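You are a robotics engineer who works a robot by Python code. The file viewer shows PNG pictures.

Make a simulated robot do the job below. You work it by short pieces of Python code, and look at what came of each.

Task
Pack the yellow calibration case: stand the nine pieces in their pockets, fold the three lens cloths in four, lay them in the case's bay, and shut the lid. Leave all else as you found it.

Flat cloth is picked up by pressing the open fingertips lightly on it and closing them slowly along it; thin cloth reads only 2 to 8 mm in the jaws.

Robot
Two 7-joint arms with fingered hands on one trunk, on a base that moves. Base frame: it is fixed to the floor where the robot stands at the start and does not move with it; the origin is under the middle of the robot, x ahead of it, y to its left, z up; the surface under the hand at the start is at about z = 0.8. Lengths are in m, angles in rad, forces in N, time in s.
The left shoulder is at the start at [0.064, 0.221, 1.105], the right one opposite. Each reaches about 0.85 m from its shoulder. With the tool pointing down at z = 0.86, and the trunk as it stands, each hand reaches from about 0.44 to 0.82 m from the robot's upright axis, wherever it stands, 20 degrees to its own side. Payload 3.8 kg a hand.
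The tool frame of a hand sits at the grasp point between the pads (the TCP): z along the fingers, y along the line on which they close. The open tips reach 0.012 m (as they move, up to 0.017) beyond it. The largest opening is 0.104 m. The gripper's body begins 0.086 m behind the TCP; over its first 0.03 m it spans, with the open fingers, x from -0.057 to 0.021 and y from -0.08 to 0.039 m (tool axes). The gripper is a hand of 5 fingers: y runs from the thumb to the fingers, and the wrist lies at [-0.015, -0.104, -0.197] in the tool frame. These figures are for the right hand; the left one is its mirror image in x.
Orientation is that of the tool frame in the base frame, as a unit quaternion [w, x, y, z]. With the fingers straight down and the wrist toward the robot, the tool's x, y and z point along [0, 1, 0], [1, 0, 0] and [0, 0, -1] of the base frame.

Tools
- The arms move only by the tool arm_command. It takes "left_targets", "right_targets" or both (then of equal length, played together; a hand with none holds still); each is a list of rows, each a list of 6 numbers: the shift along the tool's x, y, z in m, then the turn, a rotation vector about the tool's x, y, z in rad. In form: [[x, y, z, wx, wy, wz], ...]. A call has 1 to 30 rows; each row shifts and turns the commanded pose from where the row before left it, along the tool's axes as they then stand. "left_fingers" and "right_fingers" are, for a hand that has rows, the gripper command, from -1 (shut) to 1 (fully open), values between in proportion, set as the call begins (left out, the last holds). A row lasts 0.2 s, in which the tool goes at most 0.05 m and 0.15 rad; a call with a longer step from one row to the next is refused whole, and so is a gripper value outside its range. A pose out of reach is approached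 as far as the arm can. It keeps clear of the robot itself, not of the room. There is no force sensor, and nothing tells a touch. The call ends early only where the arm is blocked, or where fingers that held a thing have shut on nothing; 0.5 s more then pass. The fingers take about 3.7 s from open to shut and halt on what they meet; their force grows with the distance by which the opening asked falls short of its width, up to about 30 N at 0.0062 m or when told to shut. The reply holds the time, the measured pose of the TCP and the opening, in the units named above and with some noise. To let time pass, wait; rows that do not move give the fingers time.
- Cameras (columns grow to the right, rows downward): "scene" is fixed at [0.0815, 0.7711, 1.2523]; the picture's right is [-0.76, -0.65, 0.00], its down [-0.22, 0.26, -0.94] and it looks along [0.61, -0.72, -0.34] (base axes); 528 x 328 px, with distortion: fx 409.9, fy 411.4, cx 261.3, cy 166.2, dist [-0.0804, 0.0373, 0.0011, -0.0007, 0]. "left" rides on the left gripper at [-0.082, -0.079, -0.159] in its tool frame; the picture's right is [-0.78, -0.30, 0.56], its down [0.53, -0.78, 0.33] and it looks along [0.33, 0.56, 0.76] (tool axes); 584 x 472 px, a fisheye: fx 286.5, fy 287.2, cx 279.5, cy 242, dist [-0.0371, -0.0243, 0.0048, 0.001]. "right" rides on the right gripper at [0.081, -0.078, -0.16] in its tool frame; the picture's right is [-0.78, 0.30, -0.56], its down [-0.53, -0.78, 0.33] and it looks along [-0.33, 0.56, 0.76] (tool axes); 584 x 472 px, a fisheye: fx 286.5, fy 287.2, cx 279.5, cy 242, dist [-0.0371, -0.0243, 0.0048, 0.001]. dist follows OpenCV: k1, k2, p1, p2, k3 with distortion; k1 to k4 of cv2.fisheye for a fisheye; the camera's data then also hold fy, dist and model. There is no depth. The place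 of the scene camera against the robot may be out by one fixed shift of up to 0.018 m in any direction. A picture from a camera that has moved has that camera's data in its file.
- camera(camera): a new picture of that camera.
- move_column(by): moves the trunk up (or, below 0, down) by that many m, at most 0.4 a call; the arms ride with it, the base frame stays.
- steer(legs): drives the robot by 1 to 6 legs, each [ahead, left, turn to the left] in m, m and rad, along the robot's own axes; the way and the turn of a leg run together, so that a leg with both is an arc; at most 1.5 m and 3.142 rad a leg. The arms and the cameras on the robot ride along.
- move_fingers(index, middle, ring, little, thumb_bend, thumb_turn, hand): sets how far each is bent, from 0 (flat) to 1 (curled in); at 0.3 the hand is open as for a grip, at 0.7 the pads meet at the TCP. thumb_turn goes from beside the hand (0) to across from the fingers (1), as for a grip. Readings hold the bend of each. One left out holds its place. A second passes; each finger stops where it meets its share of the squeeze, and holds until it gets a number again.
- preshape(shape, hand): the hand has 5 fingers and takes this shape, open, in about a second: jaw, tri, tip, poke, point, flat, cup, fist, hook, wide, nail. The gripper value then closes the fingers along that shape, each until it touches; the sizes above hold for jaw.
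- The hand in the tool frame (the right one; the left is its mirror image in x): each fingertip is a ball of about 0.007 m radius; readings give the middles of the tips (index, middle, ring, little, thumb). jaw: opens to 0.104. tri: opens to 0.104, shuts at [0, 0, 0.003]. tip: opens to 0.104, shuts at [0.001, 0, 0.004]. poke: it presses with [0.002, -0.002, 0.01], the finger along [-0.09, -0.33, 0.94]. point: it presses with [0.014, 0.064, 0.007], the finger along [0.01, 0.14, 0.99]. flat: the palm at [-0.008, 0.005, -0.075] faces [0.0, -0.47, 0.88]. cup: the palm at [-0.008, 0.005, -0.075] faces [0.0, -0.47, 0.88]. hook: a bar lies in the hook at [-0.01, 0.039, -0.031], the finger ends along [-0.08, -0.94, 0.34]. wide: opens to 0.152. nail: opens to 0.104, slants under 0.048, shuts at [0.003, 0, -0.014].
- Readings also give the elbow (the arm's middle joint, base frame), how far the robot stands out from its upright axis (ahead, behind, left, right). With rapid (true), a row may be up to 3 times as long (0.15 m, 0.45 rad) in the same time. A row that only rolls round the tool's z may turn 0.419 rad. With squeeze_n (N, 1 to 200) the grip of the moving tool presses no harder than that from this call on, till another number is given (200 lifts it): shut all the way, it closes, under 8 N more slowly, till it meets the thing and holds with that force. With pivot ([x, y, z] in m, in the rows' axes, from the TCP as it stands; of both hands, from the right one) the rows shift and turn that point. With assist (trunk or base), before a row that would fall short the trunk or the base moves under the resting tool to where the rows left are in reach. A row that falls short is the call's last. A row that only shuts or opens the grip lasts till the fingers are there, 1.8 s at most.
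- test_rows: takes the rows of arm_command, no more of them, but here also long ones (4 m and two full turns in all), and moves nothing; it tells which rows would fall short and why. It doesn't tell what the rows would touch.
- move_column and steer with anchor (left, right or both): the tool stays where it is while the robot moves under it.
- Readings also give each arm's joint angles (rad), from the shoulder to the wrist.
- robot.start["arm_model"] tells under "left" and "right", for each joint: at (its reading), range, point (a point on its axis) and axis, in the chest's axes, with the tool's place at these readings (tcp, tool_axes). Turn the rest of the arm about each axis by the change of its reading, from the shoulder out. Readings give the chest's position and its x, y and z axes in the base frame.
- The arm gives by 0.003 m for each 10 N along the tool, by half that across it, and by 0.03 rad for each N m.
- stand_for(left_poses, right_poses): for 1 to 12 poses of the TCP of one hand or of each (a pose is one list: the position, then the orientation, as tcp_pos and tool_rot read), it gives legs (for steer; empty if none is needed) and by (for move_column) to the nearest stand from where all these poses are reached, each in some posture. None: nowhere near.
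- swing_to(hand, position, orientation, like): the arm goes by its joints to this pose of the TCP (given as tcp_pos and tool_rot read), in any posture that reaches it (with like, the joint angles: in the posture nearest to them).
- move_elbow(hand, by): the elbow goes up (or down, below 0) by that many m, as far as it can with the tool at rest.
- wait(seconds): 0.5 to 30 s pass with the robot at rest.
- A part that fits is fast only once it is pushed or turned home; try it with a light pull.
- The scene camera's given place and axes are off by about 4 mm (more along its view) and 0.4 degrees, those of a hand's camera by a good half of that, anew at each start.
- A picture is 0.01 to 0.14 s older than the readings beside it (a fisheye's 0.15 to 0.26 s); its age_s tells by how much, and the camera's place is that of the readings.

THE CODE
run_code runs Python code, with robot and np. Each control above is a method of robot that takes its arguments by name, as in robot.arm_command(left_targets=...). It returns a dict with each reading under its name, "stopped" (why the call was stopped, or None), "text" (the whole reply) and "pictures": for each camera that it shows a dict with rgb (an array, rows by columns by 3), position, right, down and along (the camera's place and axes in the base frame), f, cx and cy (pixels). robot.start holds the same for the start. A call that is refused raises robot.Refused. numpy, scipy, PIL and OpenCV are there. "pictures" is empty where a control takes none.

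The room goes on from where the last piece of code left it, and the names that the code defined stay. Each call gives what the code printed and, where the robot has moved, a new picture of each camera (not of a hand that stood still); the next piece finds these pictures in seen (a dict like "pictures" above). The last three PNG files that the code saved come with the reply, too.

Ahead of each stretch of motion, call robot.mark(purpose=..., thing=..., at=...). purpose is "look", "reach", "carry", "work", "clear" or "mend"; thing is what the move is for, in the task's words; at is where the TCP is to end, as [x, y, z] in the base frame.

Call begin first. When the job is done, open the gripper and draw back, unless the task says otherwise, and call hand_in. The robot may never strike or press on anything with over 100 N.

Request:
begin()

```text
The code runs in /workdir/runs/start0.
time_s: 0.0
left_tcp_pos: [0.5116, 0.1358, 1.0537]
left_tool_rot: [-0.002, 0.705, 0.709, 0.001]
left_width: 0.1037
left_shape: jaw
left_bend: [0.3, 0.3, 0.3, 0.3, 0.3, 0.97]
left_fingertips: [[-0.0059, 0.0587, 0.0028], [0.0111, 0.0586, 0.004], [0.0274, 0.0605, -0.0004], [0.0427, 0.0564, -0.019], [-0.0002, -0.059, 0.0016]]
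left_joint angles: [1.737, 0.833, -1.094, 2.025, 1.155, -1.719, 1.058]
left_elbow: [0.28, 0.419, 1.1129]
right_tcp_pos: [0.4253, -0.2516, 1.1]
right_tool_rot: [0.001, 0.705, 0.709, 0.001]
right_width: 0.1037
right_shape: jaw
right_bend: [0.3, 0.3, 0.3, 0.3, 0.3, 0.97]
right_fingertips: [[0.0063, 0.0583, 0.0032], [-0.0111, 0.059, 0.0047], [-0.0289, 0.0597, -0.0006], [-0.0426, 0.0571, -0.0194], [-0.0004, -0.0585, 0.0022]]
right_joint angles: [0.278, 1.986, 0.466, 2.246, 1.77, -1.25, 0.845]
right_elbow: [0.079, -0.4829, 1.237]
trunk travel left (down, up): [-0.187, 0.269]
robot x, y, heading: [-0.0033, -0.0032, 0.003]
stands out: [0.59, 0.32, 0.49, 0.56]
chest position: [0.0249, -0.0001, 1.1123]
chest axes: [[0.9819, 0.0, -0.1892], [0.0, 1.0, 0.0], [0.1892, 0.0, 0.9819]]
at 0 s; pictures: scene, right, left
```

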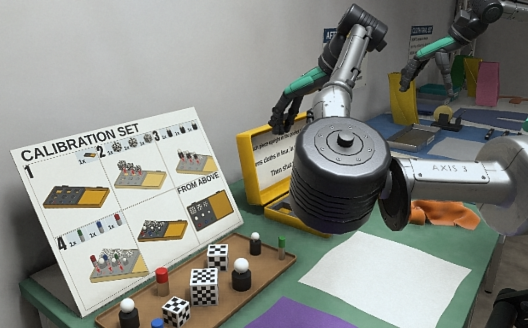

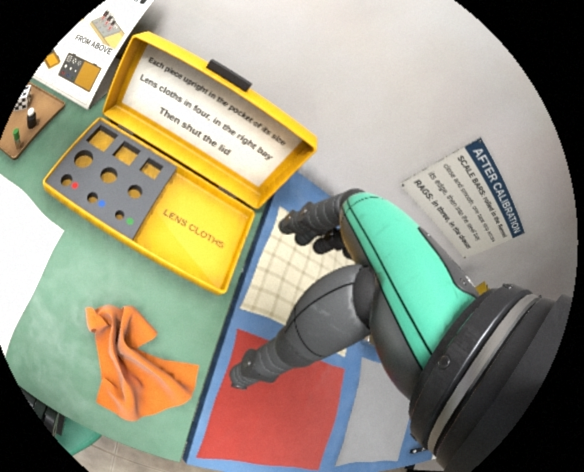

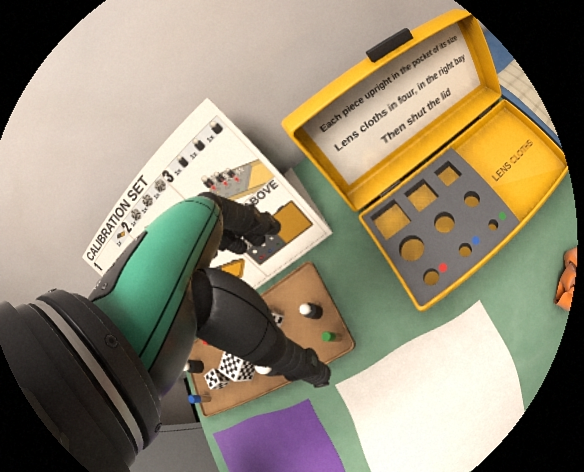

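```python
import cv2, os
from PIL import Image
print(robot.start.keys())
for k,v in robot.start['pictures'].items():
    print(k,{a:(b if a!='rgb' else b.shape) for a,b in v.items()})
print(robot.start['arm_model'])
def save(img,name,scale=1,box=None):
    if box is not None:
        x0,y0,x1,y1=box; img=img[y0:y1,x0:x1]
    im=cv2.resize(img,None,fx=scale,fy=scale,interpolation=cv2.INTER_CUBIC)
    Image.fromarray(im).save(name)
P0=robot.start['pictures']
save(P0['scene']['rgb'],'scene.png',3)
save(P0['left']['rgb'],'left.png',2.5)
save(P0['right']['rgb'],'right.png',2.5)
print(os.getcwd(), os.listdir('.'))
```

```text
dict_keys(['stopped', 'text', 'time_s', 'left_tcp_pos', 'left_tool_rot', 'left_width', 'left_shape', 'left_bend', 'left_fingertips', 'left_joint angles', 'left_elbow', 'right_tcp_pos', 'right_tool_rot', 'right_width', 'right_shape', 'right_bend', 'right_fingertips', 'right_joint angles', 'right_elbow', 'trunk travel left (down, up)', 'robot x, y, heading', 'stands out', 'chest position', 'chest axes', 'pictures', 'arm_model'])
scene {'position': array([0.0815, 0.7711, 1.2523]), 'right': array([-0.7605, -0.6493,  0.    ]), 'down': array([-0.2205,  0.2582, -0.9406]), 'along': array([ 0.6108, -0.7153, -0.3395]), 'f': 409.9, 'cx': 261.3, 'cy': 166.2, 'fy': 411.4, 'dist': array([-0.0804,  0.0373,  0.0011, -0.0007,  0.    ]), 'model': 'radial', 'age_s': 0.033, 'rgb': (328, 528, 3)}
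right {'position': array([ 0.3461, -0.1717,  1.2596]), 'right': array([ 0.2977, -0.7746,  0.5579]), 'down': array([-0.7735, -0.5383, -0.3346]), 'along': array([ 0.5595, -0.3319, -0.7594]), 'f': 286.5, 'cx': 279.5, 'cy': 242.0, 'fy': 287.2, 'dist': array([-0.0371, -0.0243,  0.0048,  0.001 ]), 'model': 'fisheye', 'age_s': 0.234, 'rgb': (472, 584, 3)}
left {'position': array([0.4336, 0.0531, 1.212 ]), 'right': array([-0.291 , -0.7747, -0.5614]), 'down': array([-0.7811,  0.5313, -0.3282]), 'along': array([ 0.5525,  0.3429, -0.7597]), 'f': 286.5, 'cx': 279.5, 'cy': 242.0, 'fy': 287.2, 'dist': array([-0.0371, -0.0243,  0.0048,  0.001 ]), 'model': 'fisheye', 'age_s': 0.182, 'rgb': (472, 584, 3)}
{'left': {'at': [1.73608, 0.8327, -1.09345, 2.02476, 1.15541, -1.72002, 1.05715], 'range': [[-1.15192, 2.96706], [-0.40143, 2.56563], [-2.56563, 2.56563], [0.03491, 2.51327], [-2.86234, 2.86234], [-2.00713, 2.00713], [-3.00197, 3.00197]], 'point': [[0.0397, 0.1521, 0.0002], [0.0397, 0.2211, 0.0002], [0.0978, 0.2859, 0.0099], [0.2504, 0.4195, 0.0492], [0.2989, 0.341, 0.1073], [0.3488, 0.1488, 0.2089], [0.3895, 0.1493, 0.172]], 'axis': [[0.0, -1.0, 0.0], [-0.1648, 0.0, 0.9863], [-0.6636, -0.7398, -0.1109], [0.4815, -0.3091, -0.8201], [-0.2235, 0.8615, -0.4559], [-0.581, -0.4933, -0.6473], [-0.7407, -0.0091, 0.6718]], 'slides': [False, False, False, False, False, False, False], 'tcp': [0.4884, 0.1358, 0.0347], 'tool_axes': [[-0.0083, 1.0, 0.0045], [0.9823, 0.0073, 0.1873], [0.1872, 0.0059, -0.9823]]}, 'right': {'at': [0.27681, 1.98653, 0.4653, 2.24589, 1.77046, -1.25, 0.84526], 'range': [[-1.15192, 2.96706], [-0.40143, 2.56563], [-2.56563, 2.56563], [0.03491, 2.51327], [-2.86234, 2.86234], [-2.00713, 2.00713], [-3.00197, 3.00197]], 'point': [[0.0397, -0.152, 0.0002], [0.0397, -0.2211, 0.0002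], [0.03, -0.3012, 0.0343], [0.0295, -0.4828, 0.1326], [0.1093, -0.4258, 0.1803], [0.2548, -0.2667, 0.2374], [0.2957, -0.2666, 0.2006]], 'axis': [[0.0, -1.0, 0.0], [-0.9619, 0.0, -0.2736], [-0.1105, -0.9148, 0.3886], [-0.6553, 0.361, 0.6635], [0.6524, 0.7133, 0.2562], [0.5032, -0.6605, 0.5573], [0.7435, 0.0022, -0.6687]], 'slides': [False, False, False, False, False, False, False], 'tcp': [0.3949, -0.2513, 0.0638], 'tool_axes': [[-0.0044, 1.0, -0.0016], [0.9815, 0.0047, 0.1913], [0.1913, -0.0008, -0.9815]]}}
/workdir/runs/start0 ['now.json', '.link', '.new', '.mark', 'scene.png', '.shown', 'printed.txt', 'left.png', 'pics', 'right.png']
at 0 s; pictures: scene.png, left.png, right.png
```

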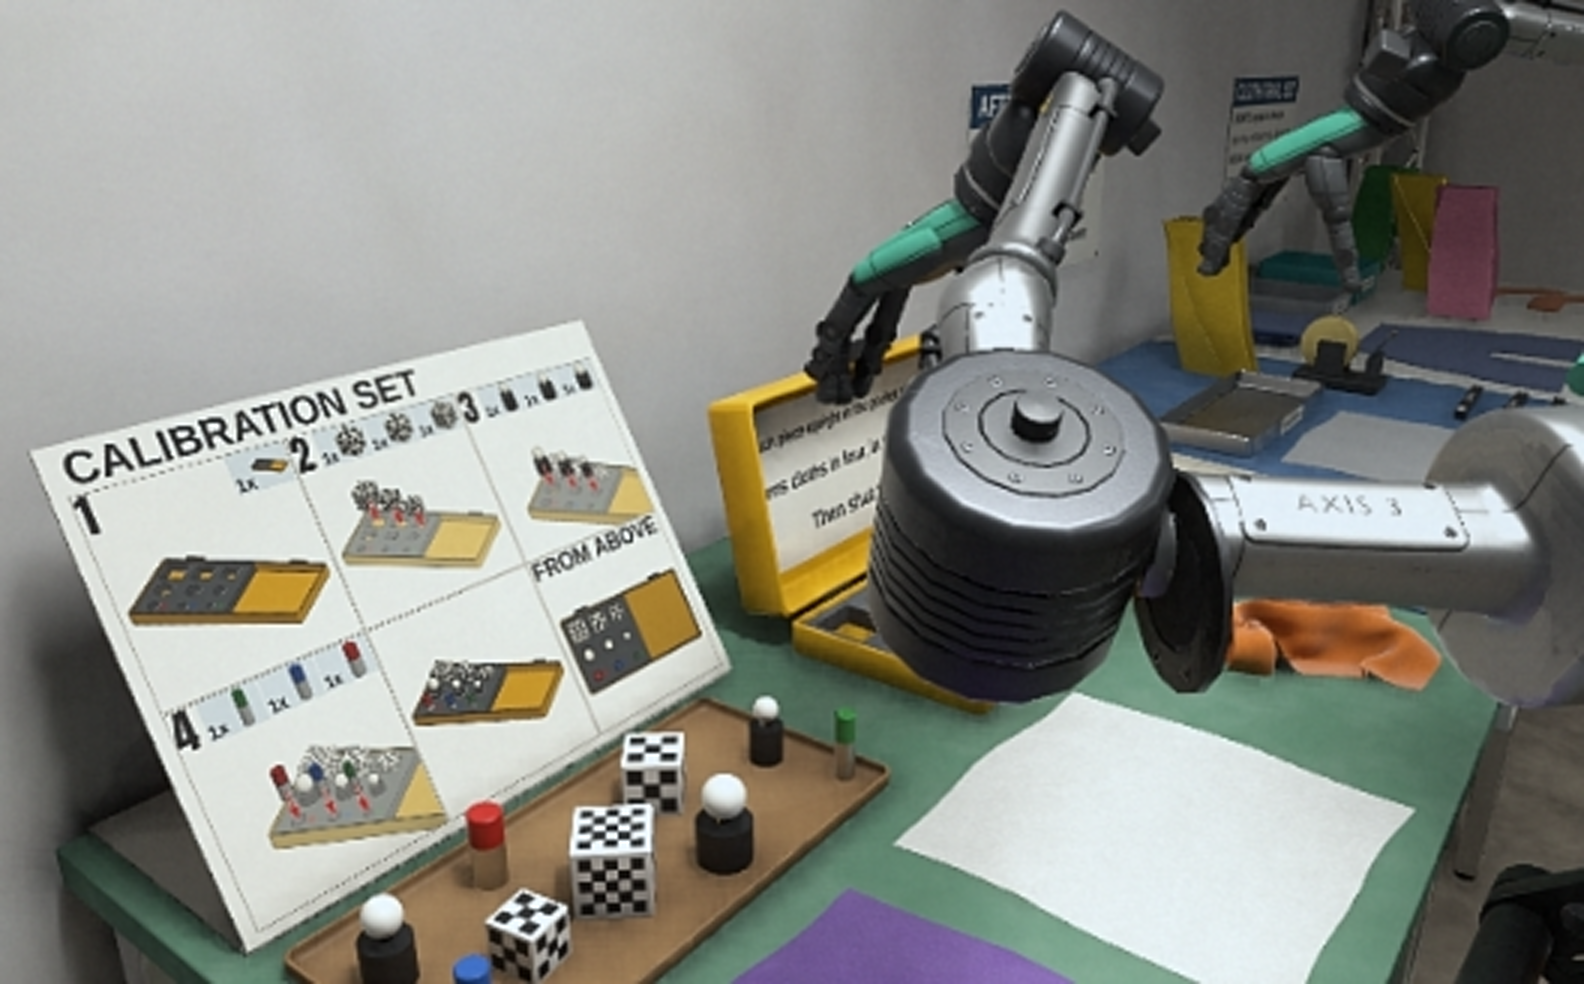

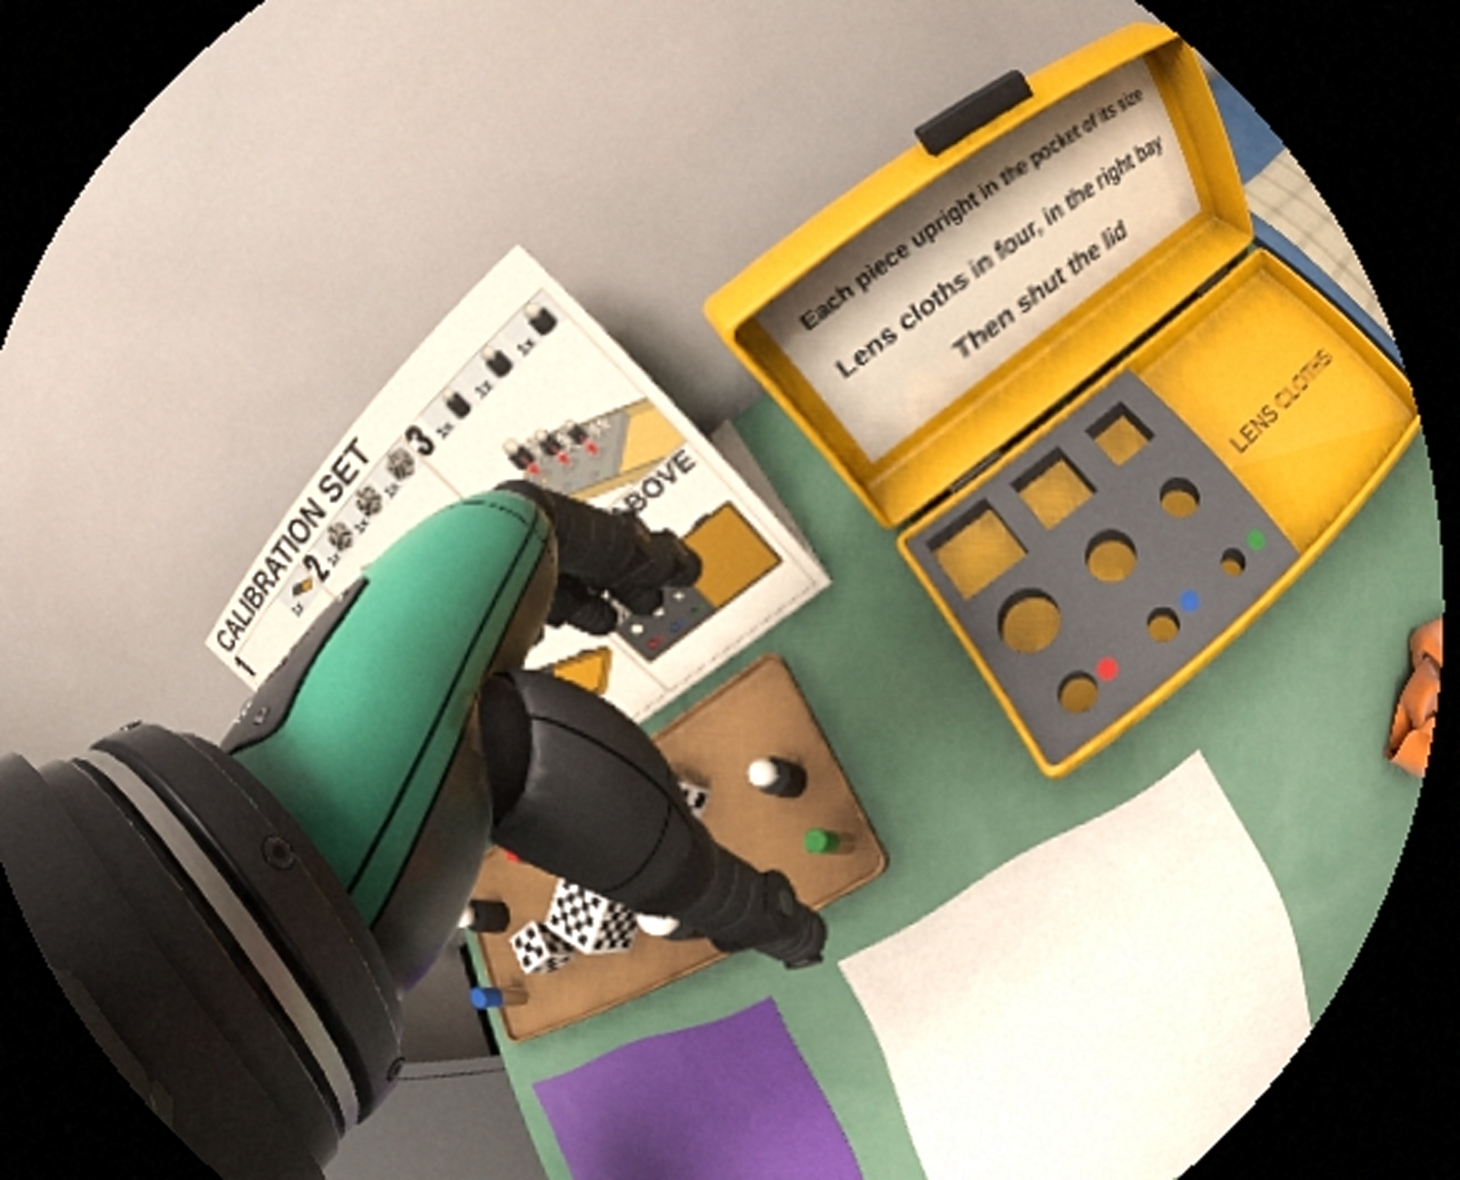

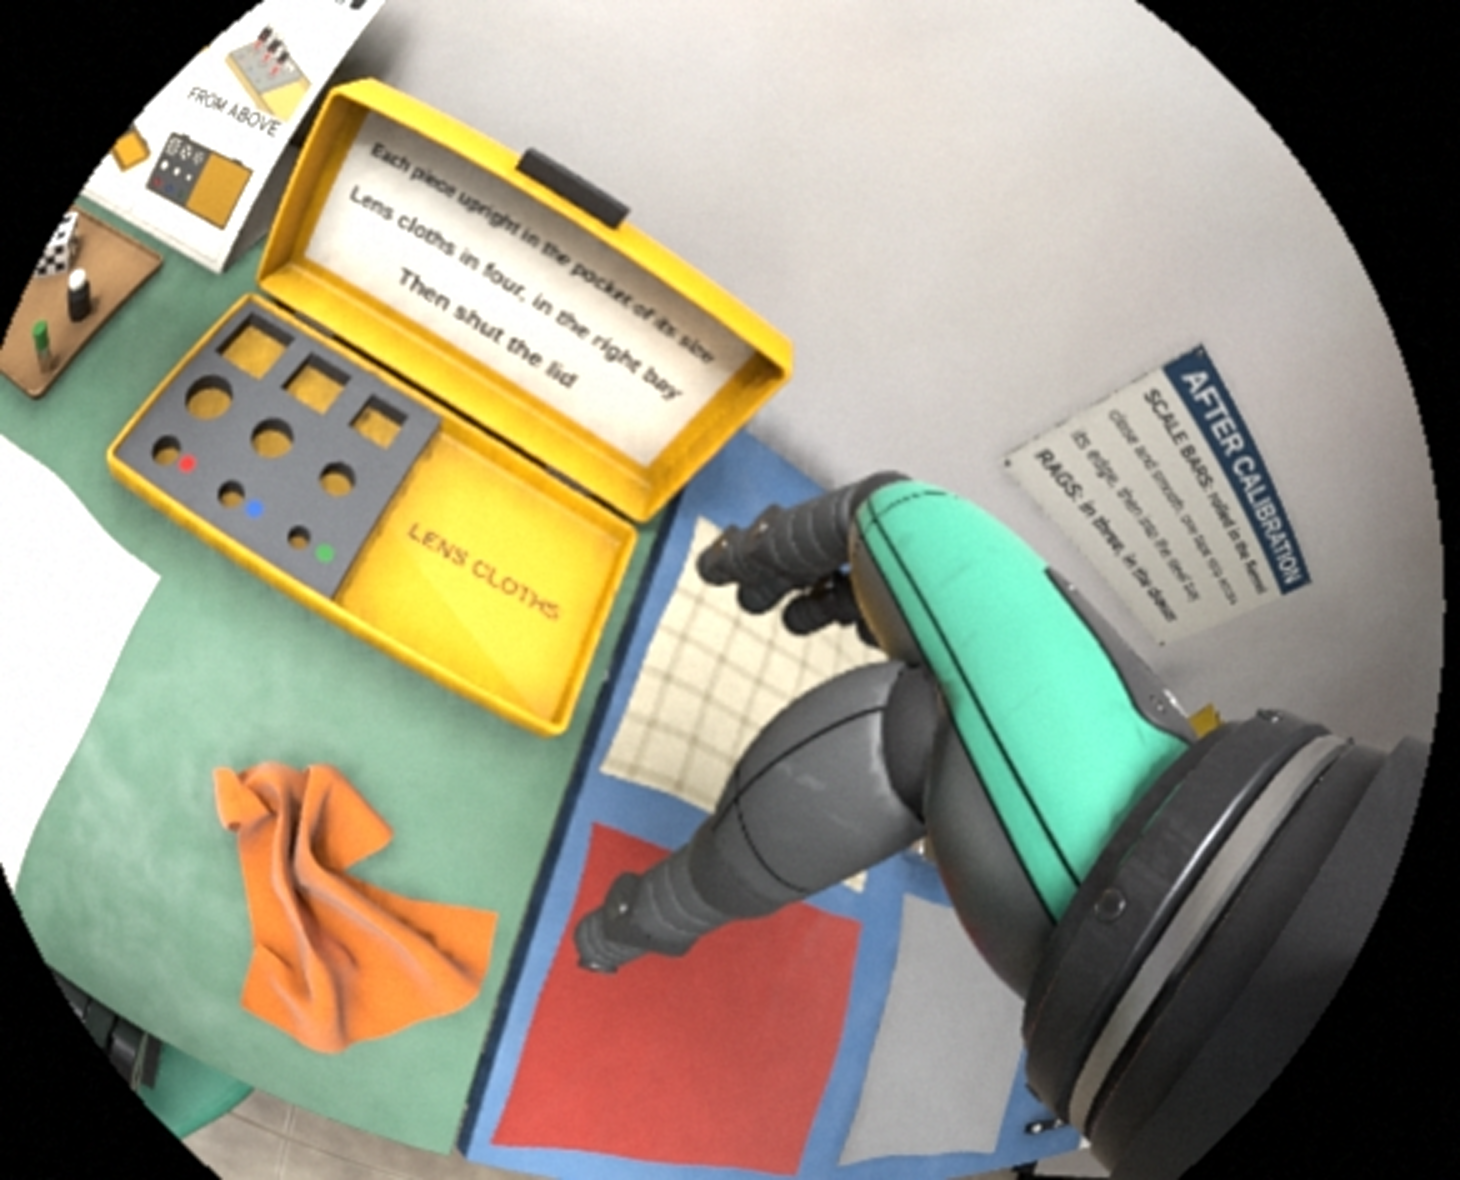

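```python
from scipy.spatial.transform import Rotation as Rot
from scipy.optimize import least_squares
np.set_printoptions(precision=4,suppress=True,linewidth=160)
def camR(c): return np.array([c['right'],c['down'],c['along']],float)
def proj(c,P):
    P=np.asarray(P,float); sh=P.shape[:-1]; P=P.reshape(-1,3)
    q=(P-c['position'])@camR(c).T
    d=c['dist']
    if c['model']=='fisheye':
        r=np.hypot(q[:,0],q[:,1]); th=np.arctan2(r,q[:,2])
        td=th*(1+d[0]*th**2+d[1]*th**4+d[2]*th**6+d[3]*th**8)
        s=td/np.maximum(r,1e-12)
        u=c['f']*q[:,0]*s+c['cx']; v=c['fy']*q[:,1]*s+c['cy']
        bad=th>1.25
    else:
        x=q[:,0]/q[:,2]; y=q[:,1]/q[:,2]; r2=x*x+y*y
        k=1+d[0]*r2+d[1]*r2**2+d[4]*r2**3
        xd=x*k+2*d[2]*x*y+d[3]*(r2+2*x*x); yd=y*k+d[2]*(r2+2*y*y)+2*d[3]*x*y
        u=c['f']*xd+c['cx']; v=c['fy']*yd+c['cy']
        bad=(q[:,2]<=0)|(r2>1.2)
    u=np.where(bad,-1000,u); v=np.where(bad,-1000,v)
    return np.stack([u,v],-1).reshape(sh+(2,))
def ray(c,uv):
    K=np.array([[c['f'],0,c['cx']],[0,c['fy'],c['cy']],[0,0,1.]])
    p=np.array(uv,float).reshape(-1,1,2)
    if c['model']=='fisheye':
        n=cv2.fisheye.undistortPoints(p,K,np.array(c['dist'],float))
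    else:
        n=cv2.undistortPoints(p,K,np.array(c['dist'],float))
    n=n.reshape(-1,2); v=np.c_[n,np.ones(len(n))]@camR(c)
    v/=np.linalg.norm(v,axis=1,keepdims=True)
    return v[0] if np.ndim(uv)==1 else v
def onz(c,uv,z):
    v=ray(c,uv); t=(z-c['position'][2])/v[...,2]
    return c['position']+v*np.asarray(t)[...,None]
def tri(obs):
    A=np.zeros((3,3)); b=np.zeros(3)
    for c,uv in obs:
        v=ray(c,uv); M=np.eye(3)-np.outer(v,v); A+=M; b+=M@c['position']
    X=np.linalg.solve(A,b)
    return X,[float(np.round(np.linalg.norm(proj(c,X)-np.array(uv)),1)) for c,uv in obs]
def ortho(c,z,xr,yr,res=0.001,grid=0.05,name=None,marks=()):
    xs=np.arange(xr[1],xr[0],-res); ys=np.arange(yr[1],yr[0],-res)
    X,Y=np.meshgrid(xs,ys,indexing='ij')
    uv=proj(c,np.stack([X,Y,np.full_like(X,z)],-1)).astype(np.float32)
    im=cv2.remap(c['rgb'],uv[...,0],uv[...,1],cv2.INTER_CUBIC)
    if grid:
        ov=im.copy()
        for x in np.arange(np.ceil(xr[0]/grid)*grid,xr[1],grid):
            r=int(round((xr[1]-x)/res)); cv2.line(ov,(0,r),(im.shape[1],r),(0,255,255),1)
        for y in np.arange(np.ceil(yr[0]/grid)*grid,yr[1],grid):
            r=int(round((yr[1]-y)/res)); cv2.line(ov,(r,0),(r,im.shape[0]),(0,255,255),1)
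        im=cv2.addWeighted(im,0.65,ov,0.35,0)
        for x in np.arange(np.ceil(xr[0]/grid)*grid,xr[1],grid):
            r=int(round((xr[1]-x)/res)); cv2.putText(im,'%.2f'%x,(2,r-2),0,0.4,(255,0,0),1)
        for y in np.arange(np.ceil(yr[0]/grid)*grid,yr[1],grid):
            r=int(round((yr[1]-y)/res)); cv2.putText(im,'%.2f'%y,(r+2,12),0,0.4,(255,0,0),1)
    for m in marks:
        cv2.drawMarker(im,(int(round((yr[1]-m[1])/res)),int(round((xr[1]-m[0])/res))),(255,0,255),cv2.MARKER_CROSS,10,1)
    if name: Image.fromarray(im).save(name)
    return im
S,L,R=P0['scene'],P0['left'],P0['right']
def px(u,v,s): return ((u+0.5)/s-0.5,(v+0.5)/s-0.5)
print('white FR',tri([(S,px(1075,693,3)),(L,px(1198,751,2.5)),(R,px(160,577,2.5))]))
print('white FL',tri([(S,px(895,845,3)),(L,px(838,963,2.5))]))
print('purple FR',tri([(S,px(850,889,3)),(L,px(773,997,2.5))]))
print('red dot',tri([(L,px(1107,668,2.5)),(R,px(188,463,2.5))]))
print('blue dot',tri([(L,px(1189,602,2.5)),(R,px(254,509,2.5))]))
print('green dot',tri([(L,px(1256,540,2.5)),(R,px(325,553,2.5))]))
print('green top',tri([(S,px(846,712,3)),(L,px(815,841,2.5)),(R,px(39,326,2.5))]))
print('small ball',tri([(S,px(766,710,3)),(L,px(765,774,2.5)),(R,px(78,280,2.5))]))
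print('chart corner',tri([(S,px(732,668,3)),(L,px(831,582,2.5)),(R,px(221,271,2.5))]))
print('lid TL',tri([(L,px(706,308,2.5)),(R,px(335,88,2.5))]))
print('lid TR',tri([(L,px(1180,35,2.5)),(R,px(793,372,2.5))]))
```

```text
white FR (array([ 0.458 , -0.0094,  0.7937]), [1.8, 3.6, 1.6])
white FL (array([0.451 , 0.2374, 0.7918]), [1.9, 2.1])
purple FR (array([0.4454, 0.2894, 0.7916]), [1.6, 1.6])
red dot (array([0.5251, 0.0172, 0.8271]), [2.1, 1.7])
blue dot (array([ 0.5291, -0.0444,  0.8246]), [2.1, 1.8])
green dot (array([ 0.5338, -0.1036,  0.8233]), [1.9, 1.6])
green top (array([0.5167, 0.2037, 0.8496]), [2.1, 3.6, 1.8])
small ball (array([0.5711, 0.2218, 0.8394]), [2.2, 2.9, 1.6])
chart corner (array([0.6806, 0.1404, 0.803 ]), [2.7, 2.3, 1.5])
lid TL (array([0.7034, 0.0834, 1.0169]), [6.1, 4.4])
lid TR (array([ 0.7473, -0.2899,  0.993 ]), [1.3, 1.2])
at 0 s; pictures: none, as the robot has not moved
```

```python
ortho(L,0.793,(0.1,0.85),(-0.45,0.65),0.0008,name='oL.png')
ortho(R,0.793,(0.1,0.85),(-0.7,0.4),0.0008,name='oR.png')
ortho(S,0.793,(0.1,0.85),(-0.45,0.65),0.0008,name='oS.png');
```

```text
at 0 s; pictures: oL.png, oR.png, oS.png
```

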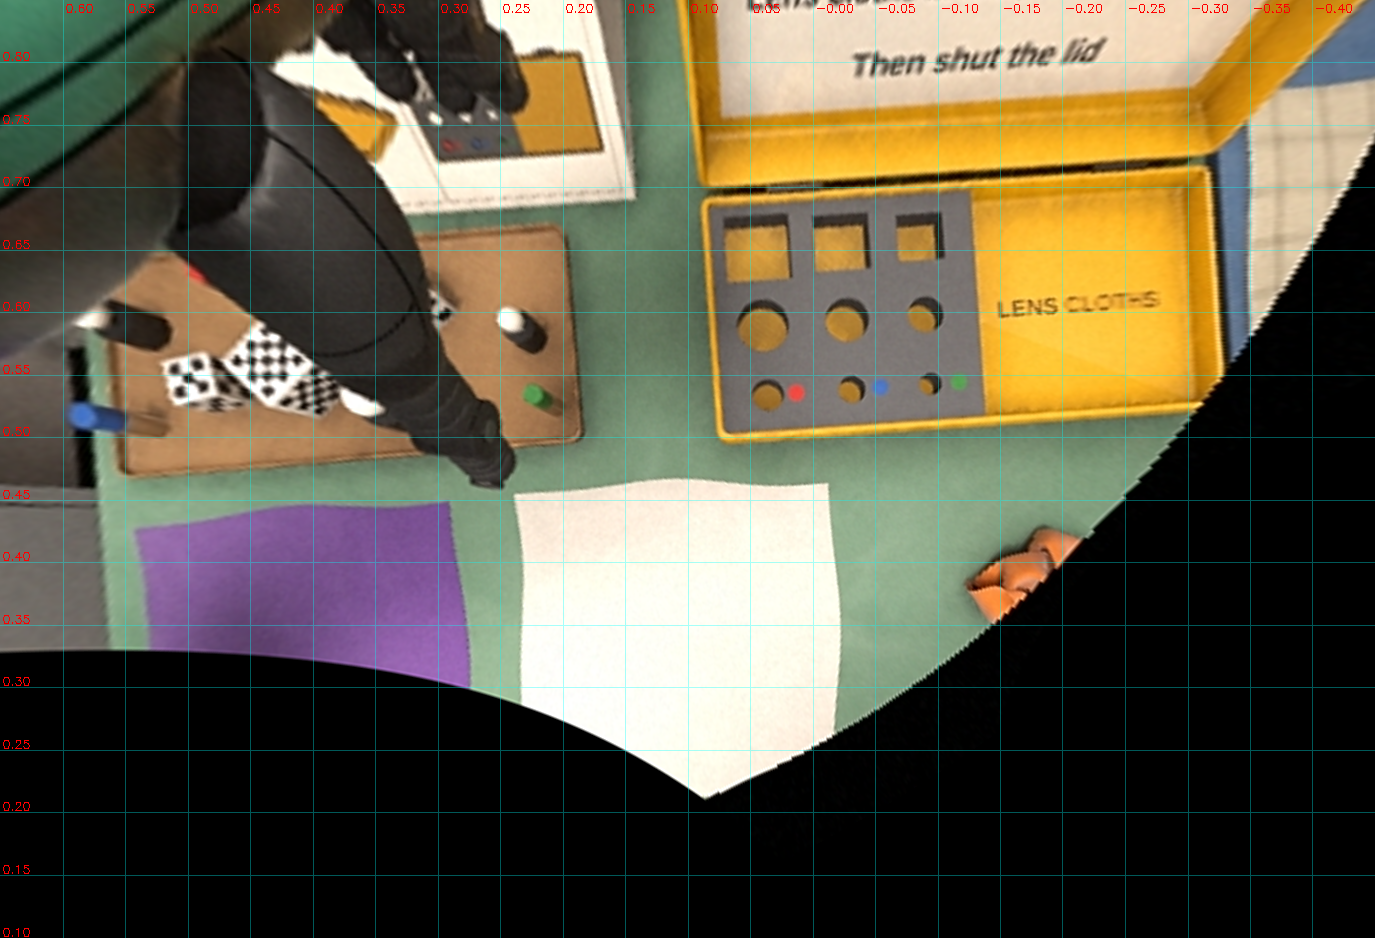

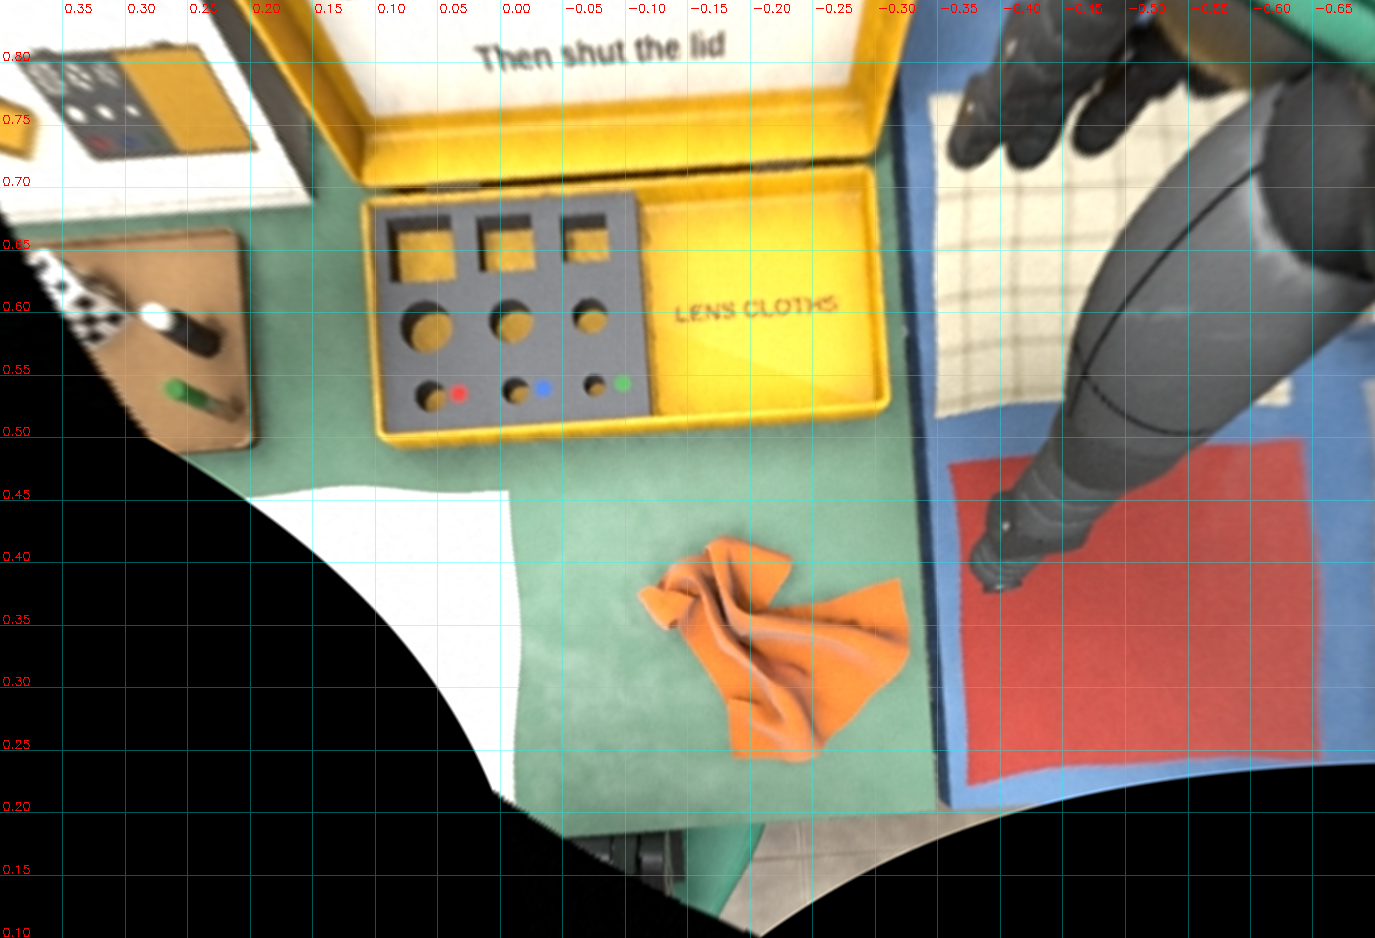

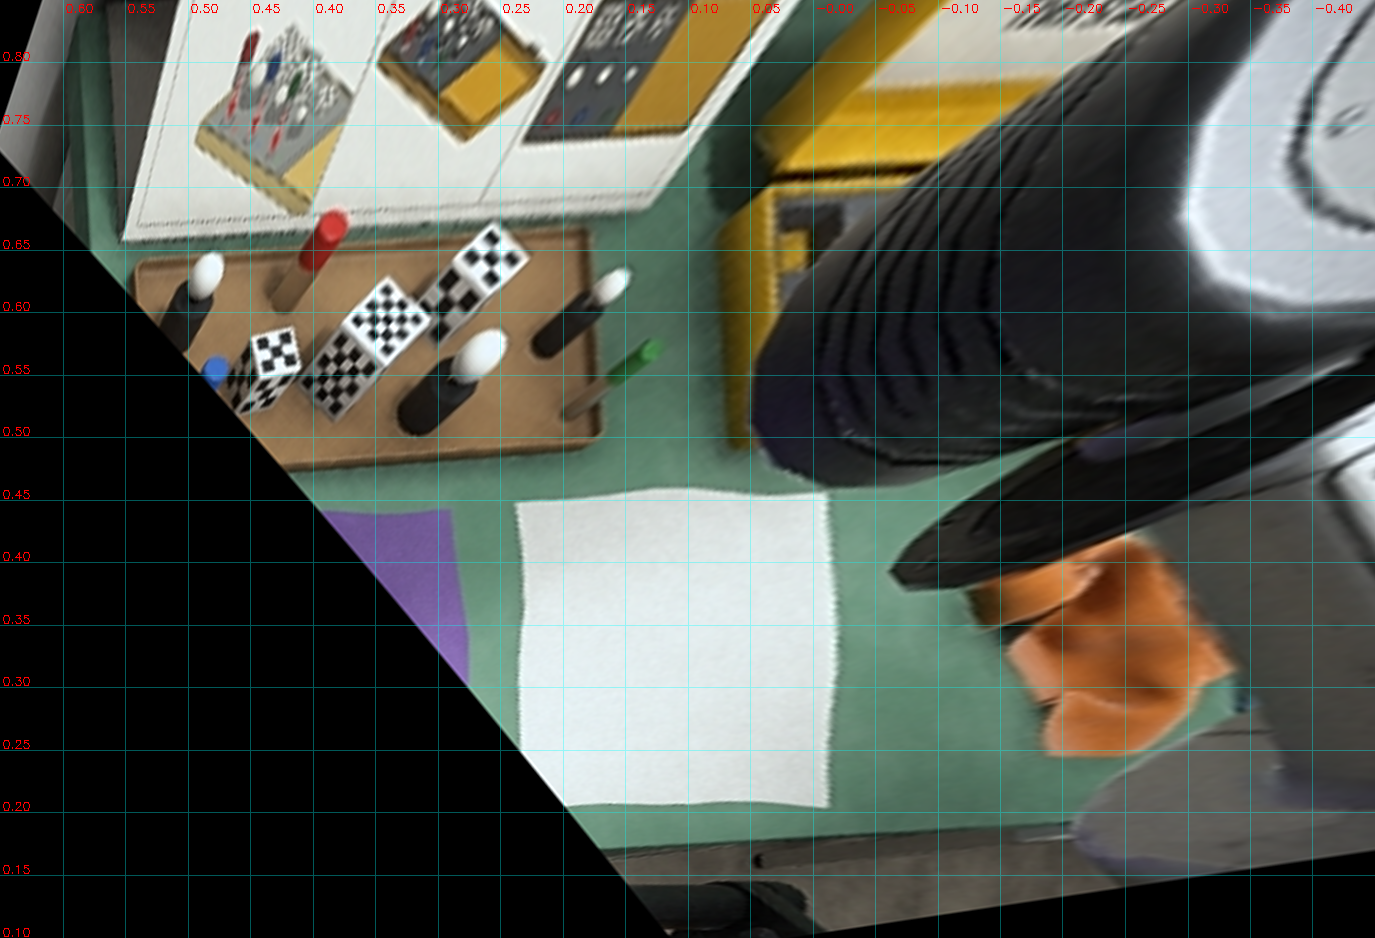

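```python
a=ortho(L,0.825,(0.47,0.72),(-0.15,0.12),0.0004,grid=0.02)
b=ortho(R,0.825,(0.47,0.72),(-0.15,0.12),0.0004,grid=0.02)
Image.fromarray(np.hstack([a,b])).save('a.png')
def avgcam(name,n=6):
    ims=[]
    for i in range(n):
        r=robot.camera(camera=name); c=r['pictures'][name]; ims.append(c['rgb'].astype(float))
    c=dict(c); c['rgb']=np.clip(np.mean(ims,0)+0.5,0,255).astype(np.uint8); return c
S1=avgcam('scene'); L1=avgcam('left'); R1=avgcam('right')
save(S1['rgb'],'b.png',7,(100,220,310,328))
save(L1['rgb'],'c.png',7,(170,250,370,425))
print(L1['position'],L['position'],L1['along'],L['along'])
```

```text
[0.4336 0.0531 1.212 ] [0.4336 0.0531 1.212 ] [ 0.5525  0.3429 -0.7597] [ 0.5525  0.3429 -0.7597]
at 0 s; pictures: a.png, b.png, c.png
```

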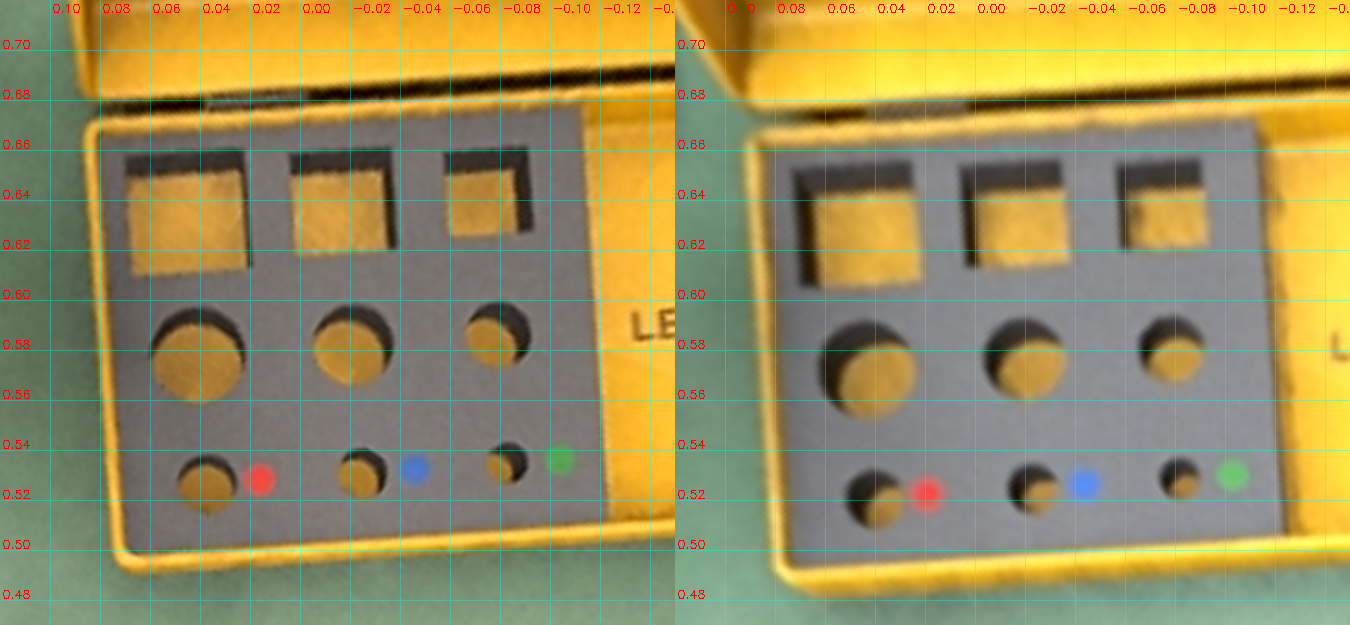

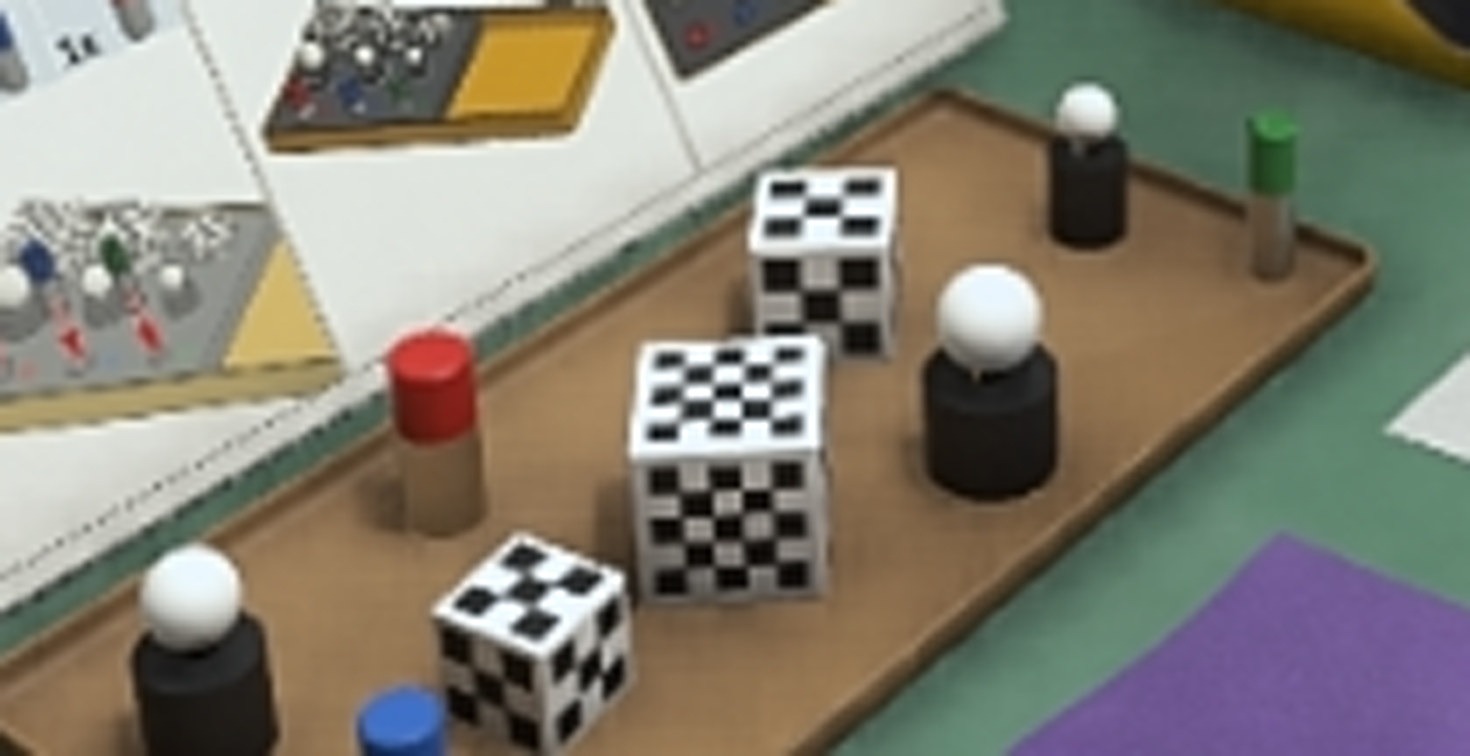

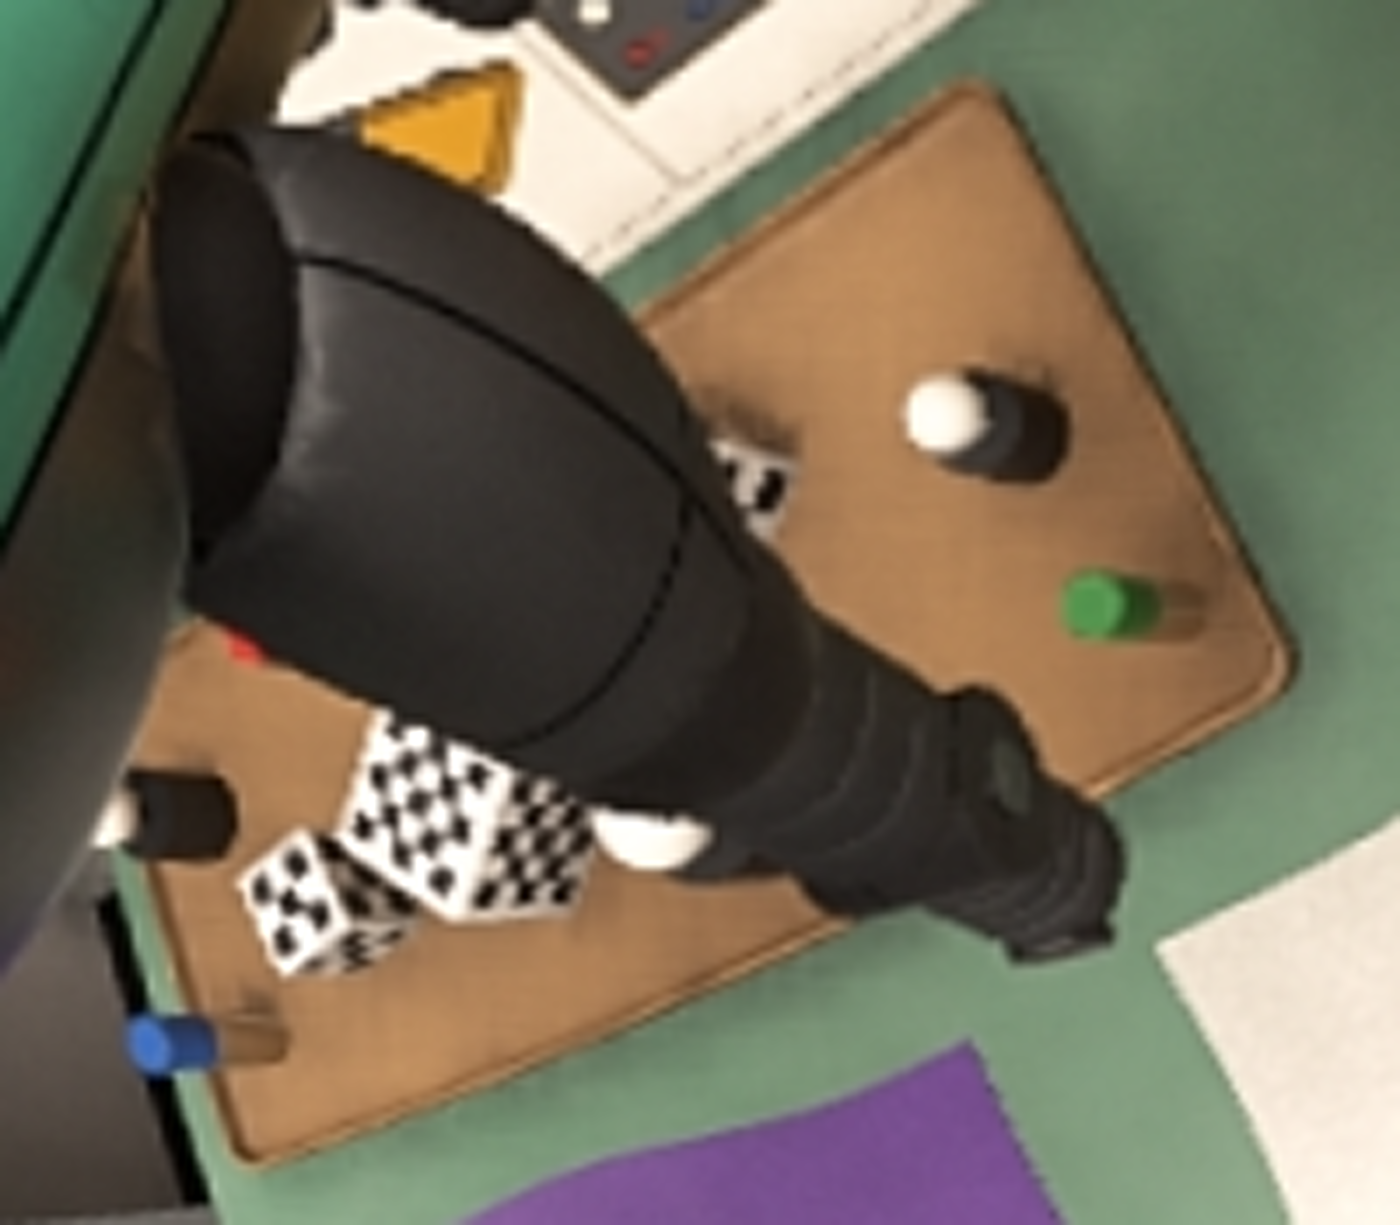

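```python
def sp(u,v): a=px(u,v,7); return (a[0]+100,a[1]+220)
def lp(u,v): a=px(u,v,7); return (a[0]+170,a[1]+250)
print('green top',tri([(S,sp(1273,125)),(L,lp(1092,605))]))
print('blue top',tri([(S,sp(402,715)),(L,lp(152,1044))]))
print('small ball',tri([(S,sp(1087,113)),(L,lp(946,415))]))
print('big ball',tri([(S,sp(990,317)),(L,lp(650,818))]))
print('med ball',tri([(S,sp(192,595)),(L,lp(90,808))]))
print('small cube top',tri([(S,sp(530,590)),(L,lp(295,900))]))
print('big cube top',tri([(S,sp(730,393)),(L,lp(425,803))]))
for n,z,pts in [('big',0.840,[(644,340),(822,335),(824,449),(630,457)]),('med',0.833,[(760,170),(897,167),(893,248),(748,251)]),('small',0.826,[(521,534),(624,571),(543,652),(432,608)])]:
    Q=np.array([onz(S,sp(*p),z) for p in pts]); print(n,Q.mean(0),[ (round(np.linalg.norm(Q[(i+1)%4]-Q[i]),4), round(np.degrees(np.arctan2(*(Q[(i+1)%4]-Q[i])[1::-1])),1)) for i in range(4)])
print('red top',onz(S,sp(431,355),0.85))
for n,u0,u1,v,X in [('bigpost',923,1058,420,[0.52,0.315,0.82]),('bigball',938,1042,317,[0.52,0.315,0.84]),('medpost',134,274,700,[0.58,0.5,0.82]),('smallpost',1049,1128,190,[0.57,0.22,0.82]),('red',391,477,400,[0.61,0.42,0.84]),('blue',360,447,725,[0.51,0.52,0.85]),('green',1247,1299,150,[0.52,0.2,0.84])]:
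    a,b=ray(S,sp(u0,v)),ray(S,sp(u1,v)); print(n,np.arccos(a@b)*np.linalg.norm(np.array(X)-S['position']))
print('tray corners', tri([(S,sp(1378,255)),(L,lp(1298,672))]), tri([(S,sp(943,88)),(L,lp(978,78))]))
save(S1['rgb'],'b.png',6,(10,100,250,320))
import inspect
print([a for a in dir(robot) if not a.startswith('_')])
```

```text
green top (array([0.5193, 0.2012, 0.8447]), [1.7, 2.3])
blue top (array([0.5041, 0.511 , 0.8469]), [2.2, 1.6])
small ball (array([0.5736, 0.2197, 0.8372]), [1.8, 2.3])
big ball (array([0.5173, 0.3209, 0.8424]), [2.0, 2.2])
med ball (array([0.5774, 0.5162, 0.844 ]), [3.7, 2.8])
small cube top (array([0.5349, 0.4553, 0.8292]), [2.1, 1.8])
big cube top (array([0.5426, 0.3863, 0.8426]), [2.0, 2.0])
big [0.5407 0.3845 0.84  ] [(np.float64(0.0447), np.float64(-136.2)), (np.float64(0.0478), np.float64(136.8)), (np.float64(0.0457), np.float64(44.9)), (np.float64(0.0487), np.float64(-44.4))]
med [0.594  0.3019 0.833 ] [(np.float64(0.0388), np.float64(-136.8)), (np.float64(0.0425), np.float64(133.4)), (np.float64(0.039), np.float64(43.0)), (np.float64(0.0423), np.float64(-47.0))]
small [0.5336 0.4532 0.826 ] [(np.float64(0.0296), np.float64(-166.0)), (np.float64(0.0312), np.float64(104.9)), (np.float64(0.0316), np.float64(13.2)), (np.float64(0.0307), np.float64(-78.8))]
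red top [0.5966 0.4313 0.85  ]
bigpost 0.034858425106775524
bigball 0.02666324366517236
medpost 0.03058292308850051
smallpost 0.023125331728645136
red 0.021073626830077845
blue 0.017461213785733558
green 0.014802433923124803
tray corners (array([0.4954, 0.1807, 0.8014]), [1.4, 1.8]) (array([0.6574, 0.1947, 0.8053]), [1.8, 2.3])
['Refused', 'start']
at 0 s; pictures: b.png
```

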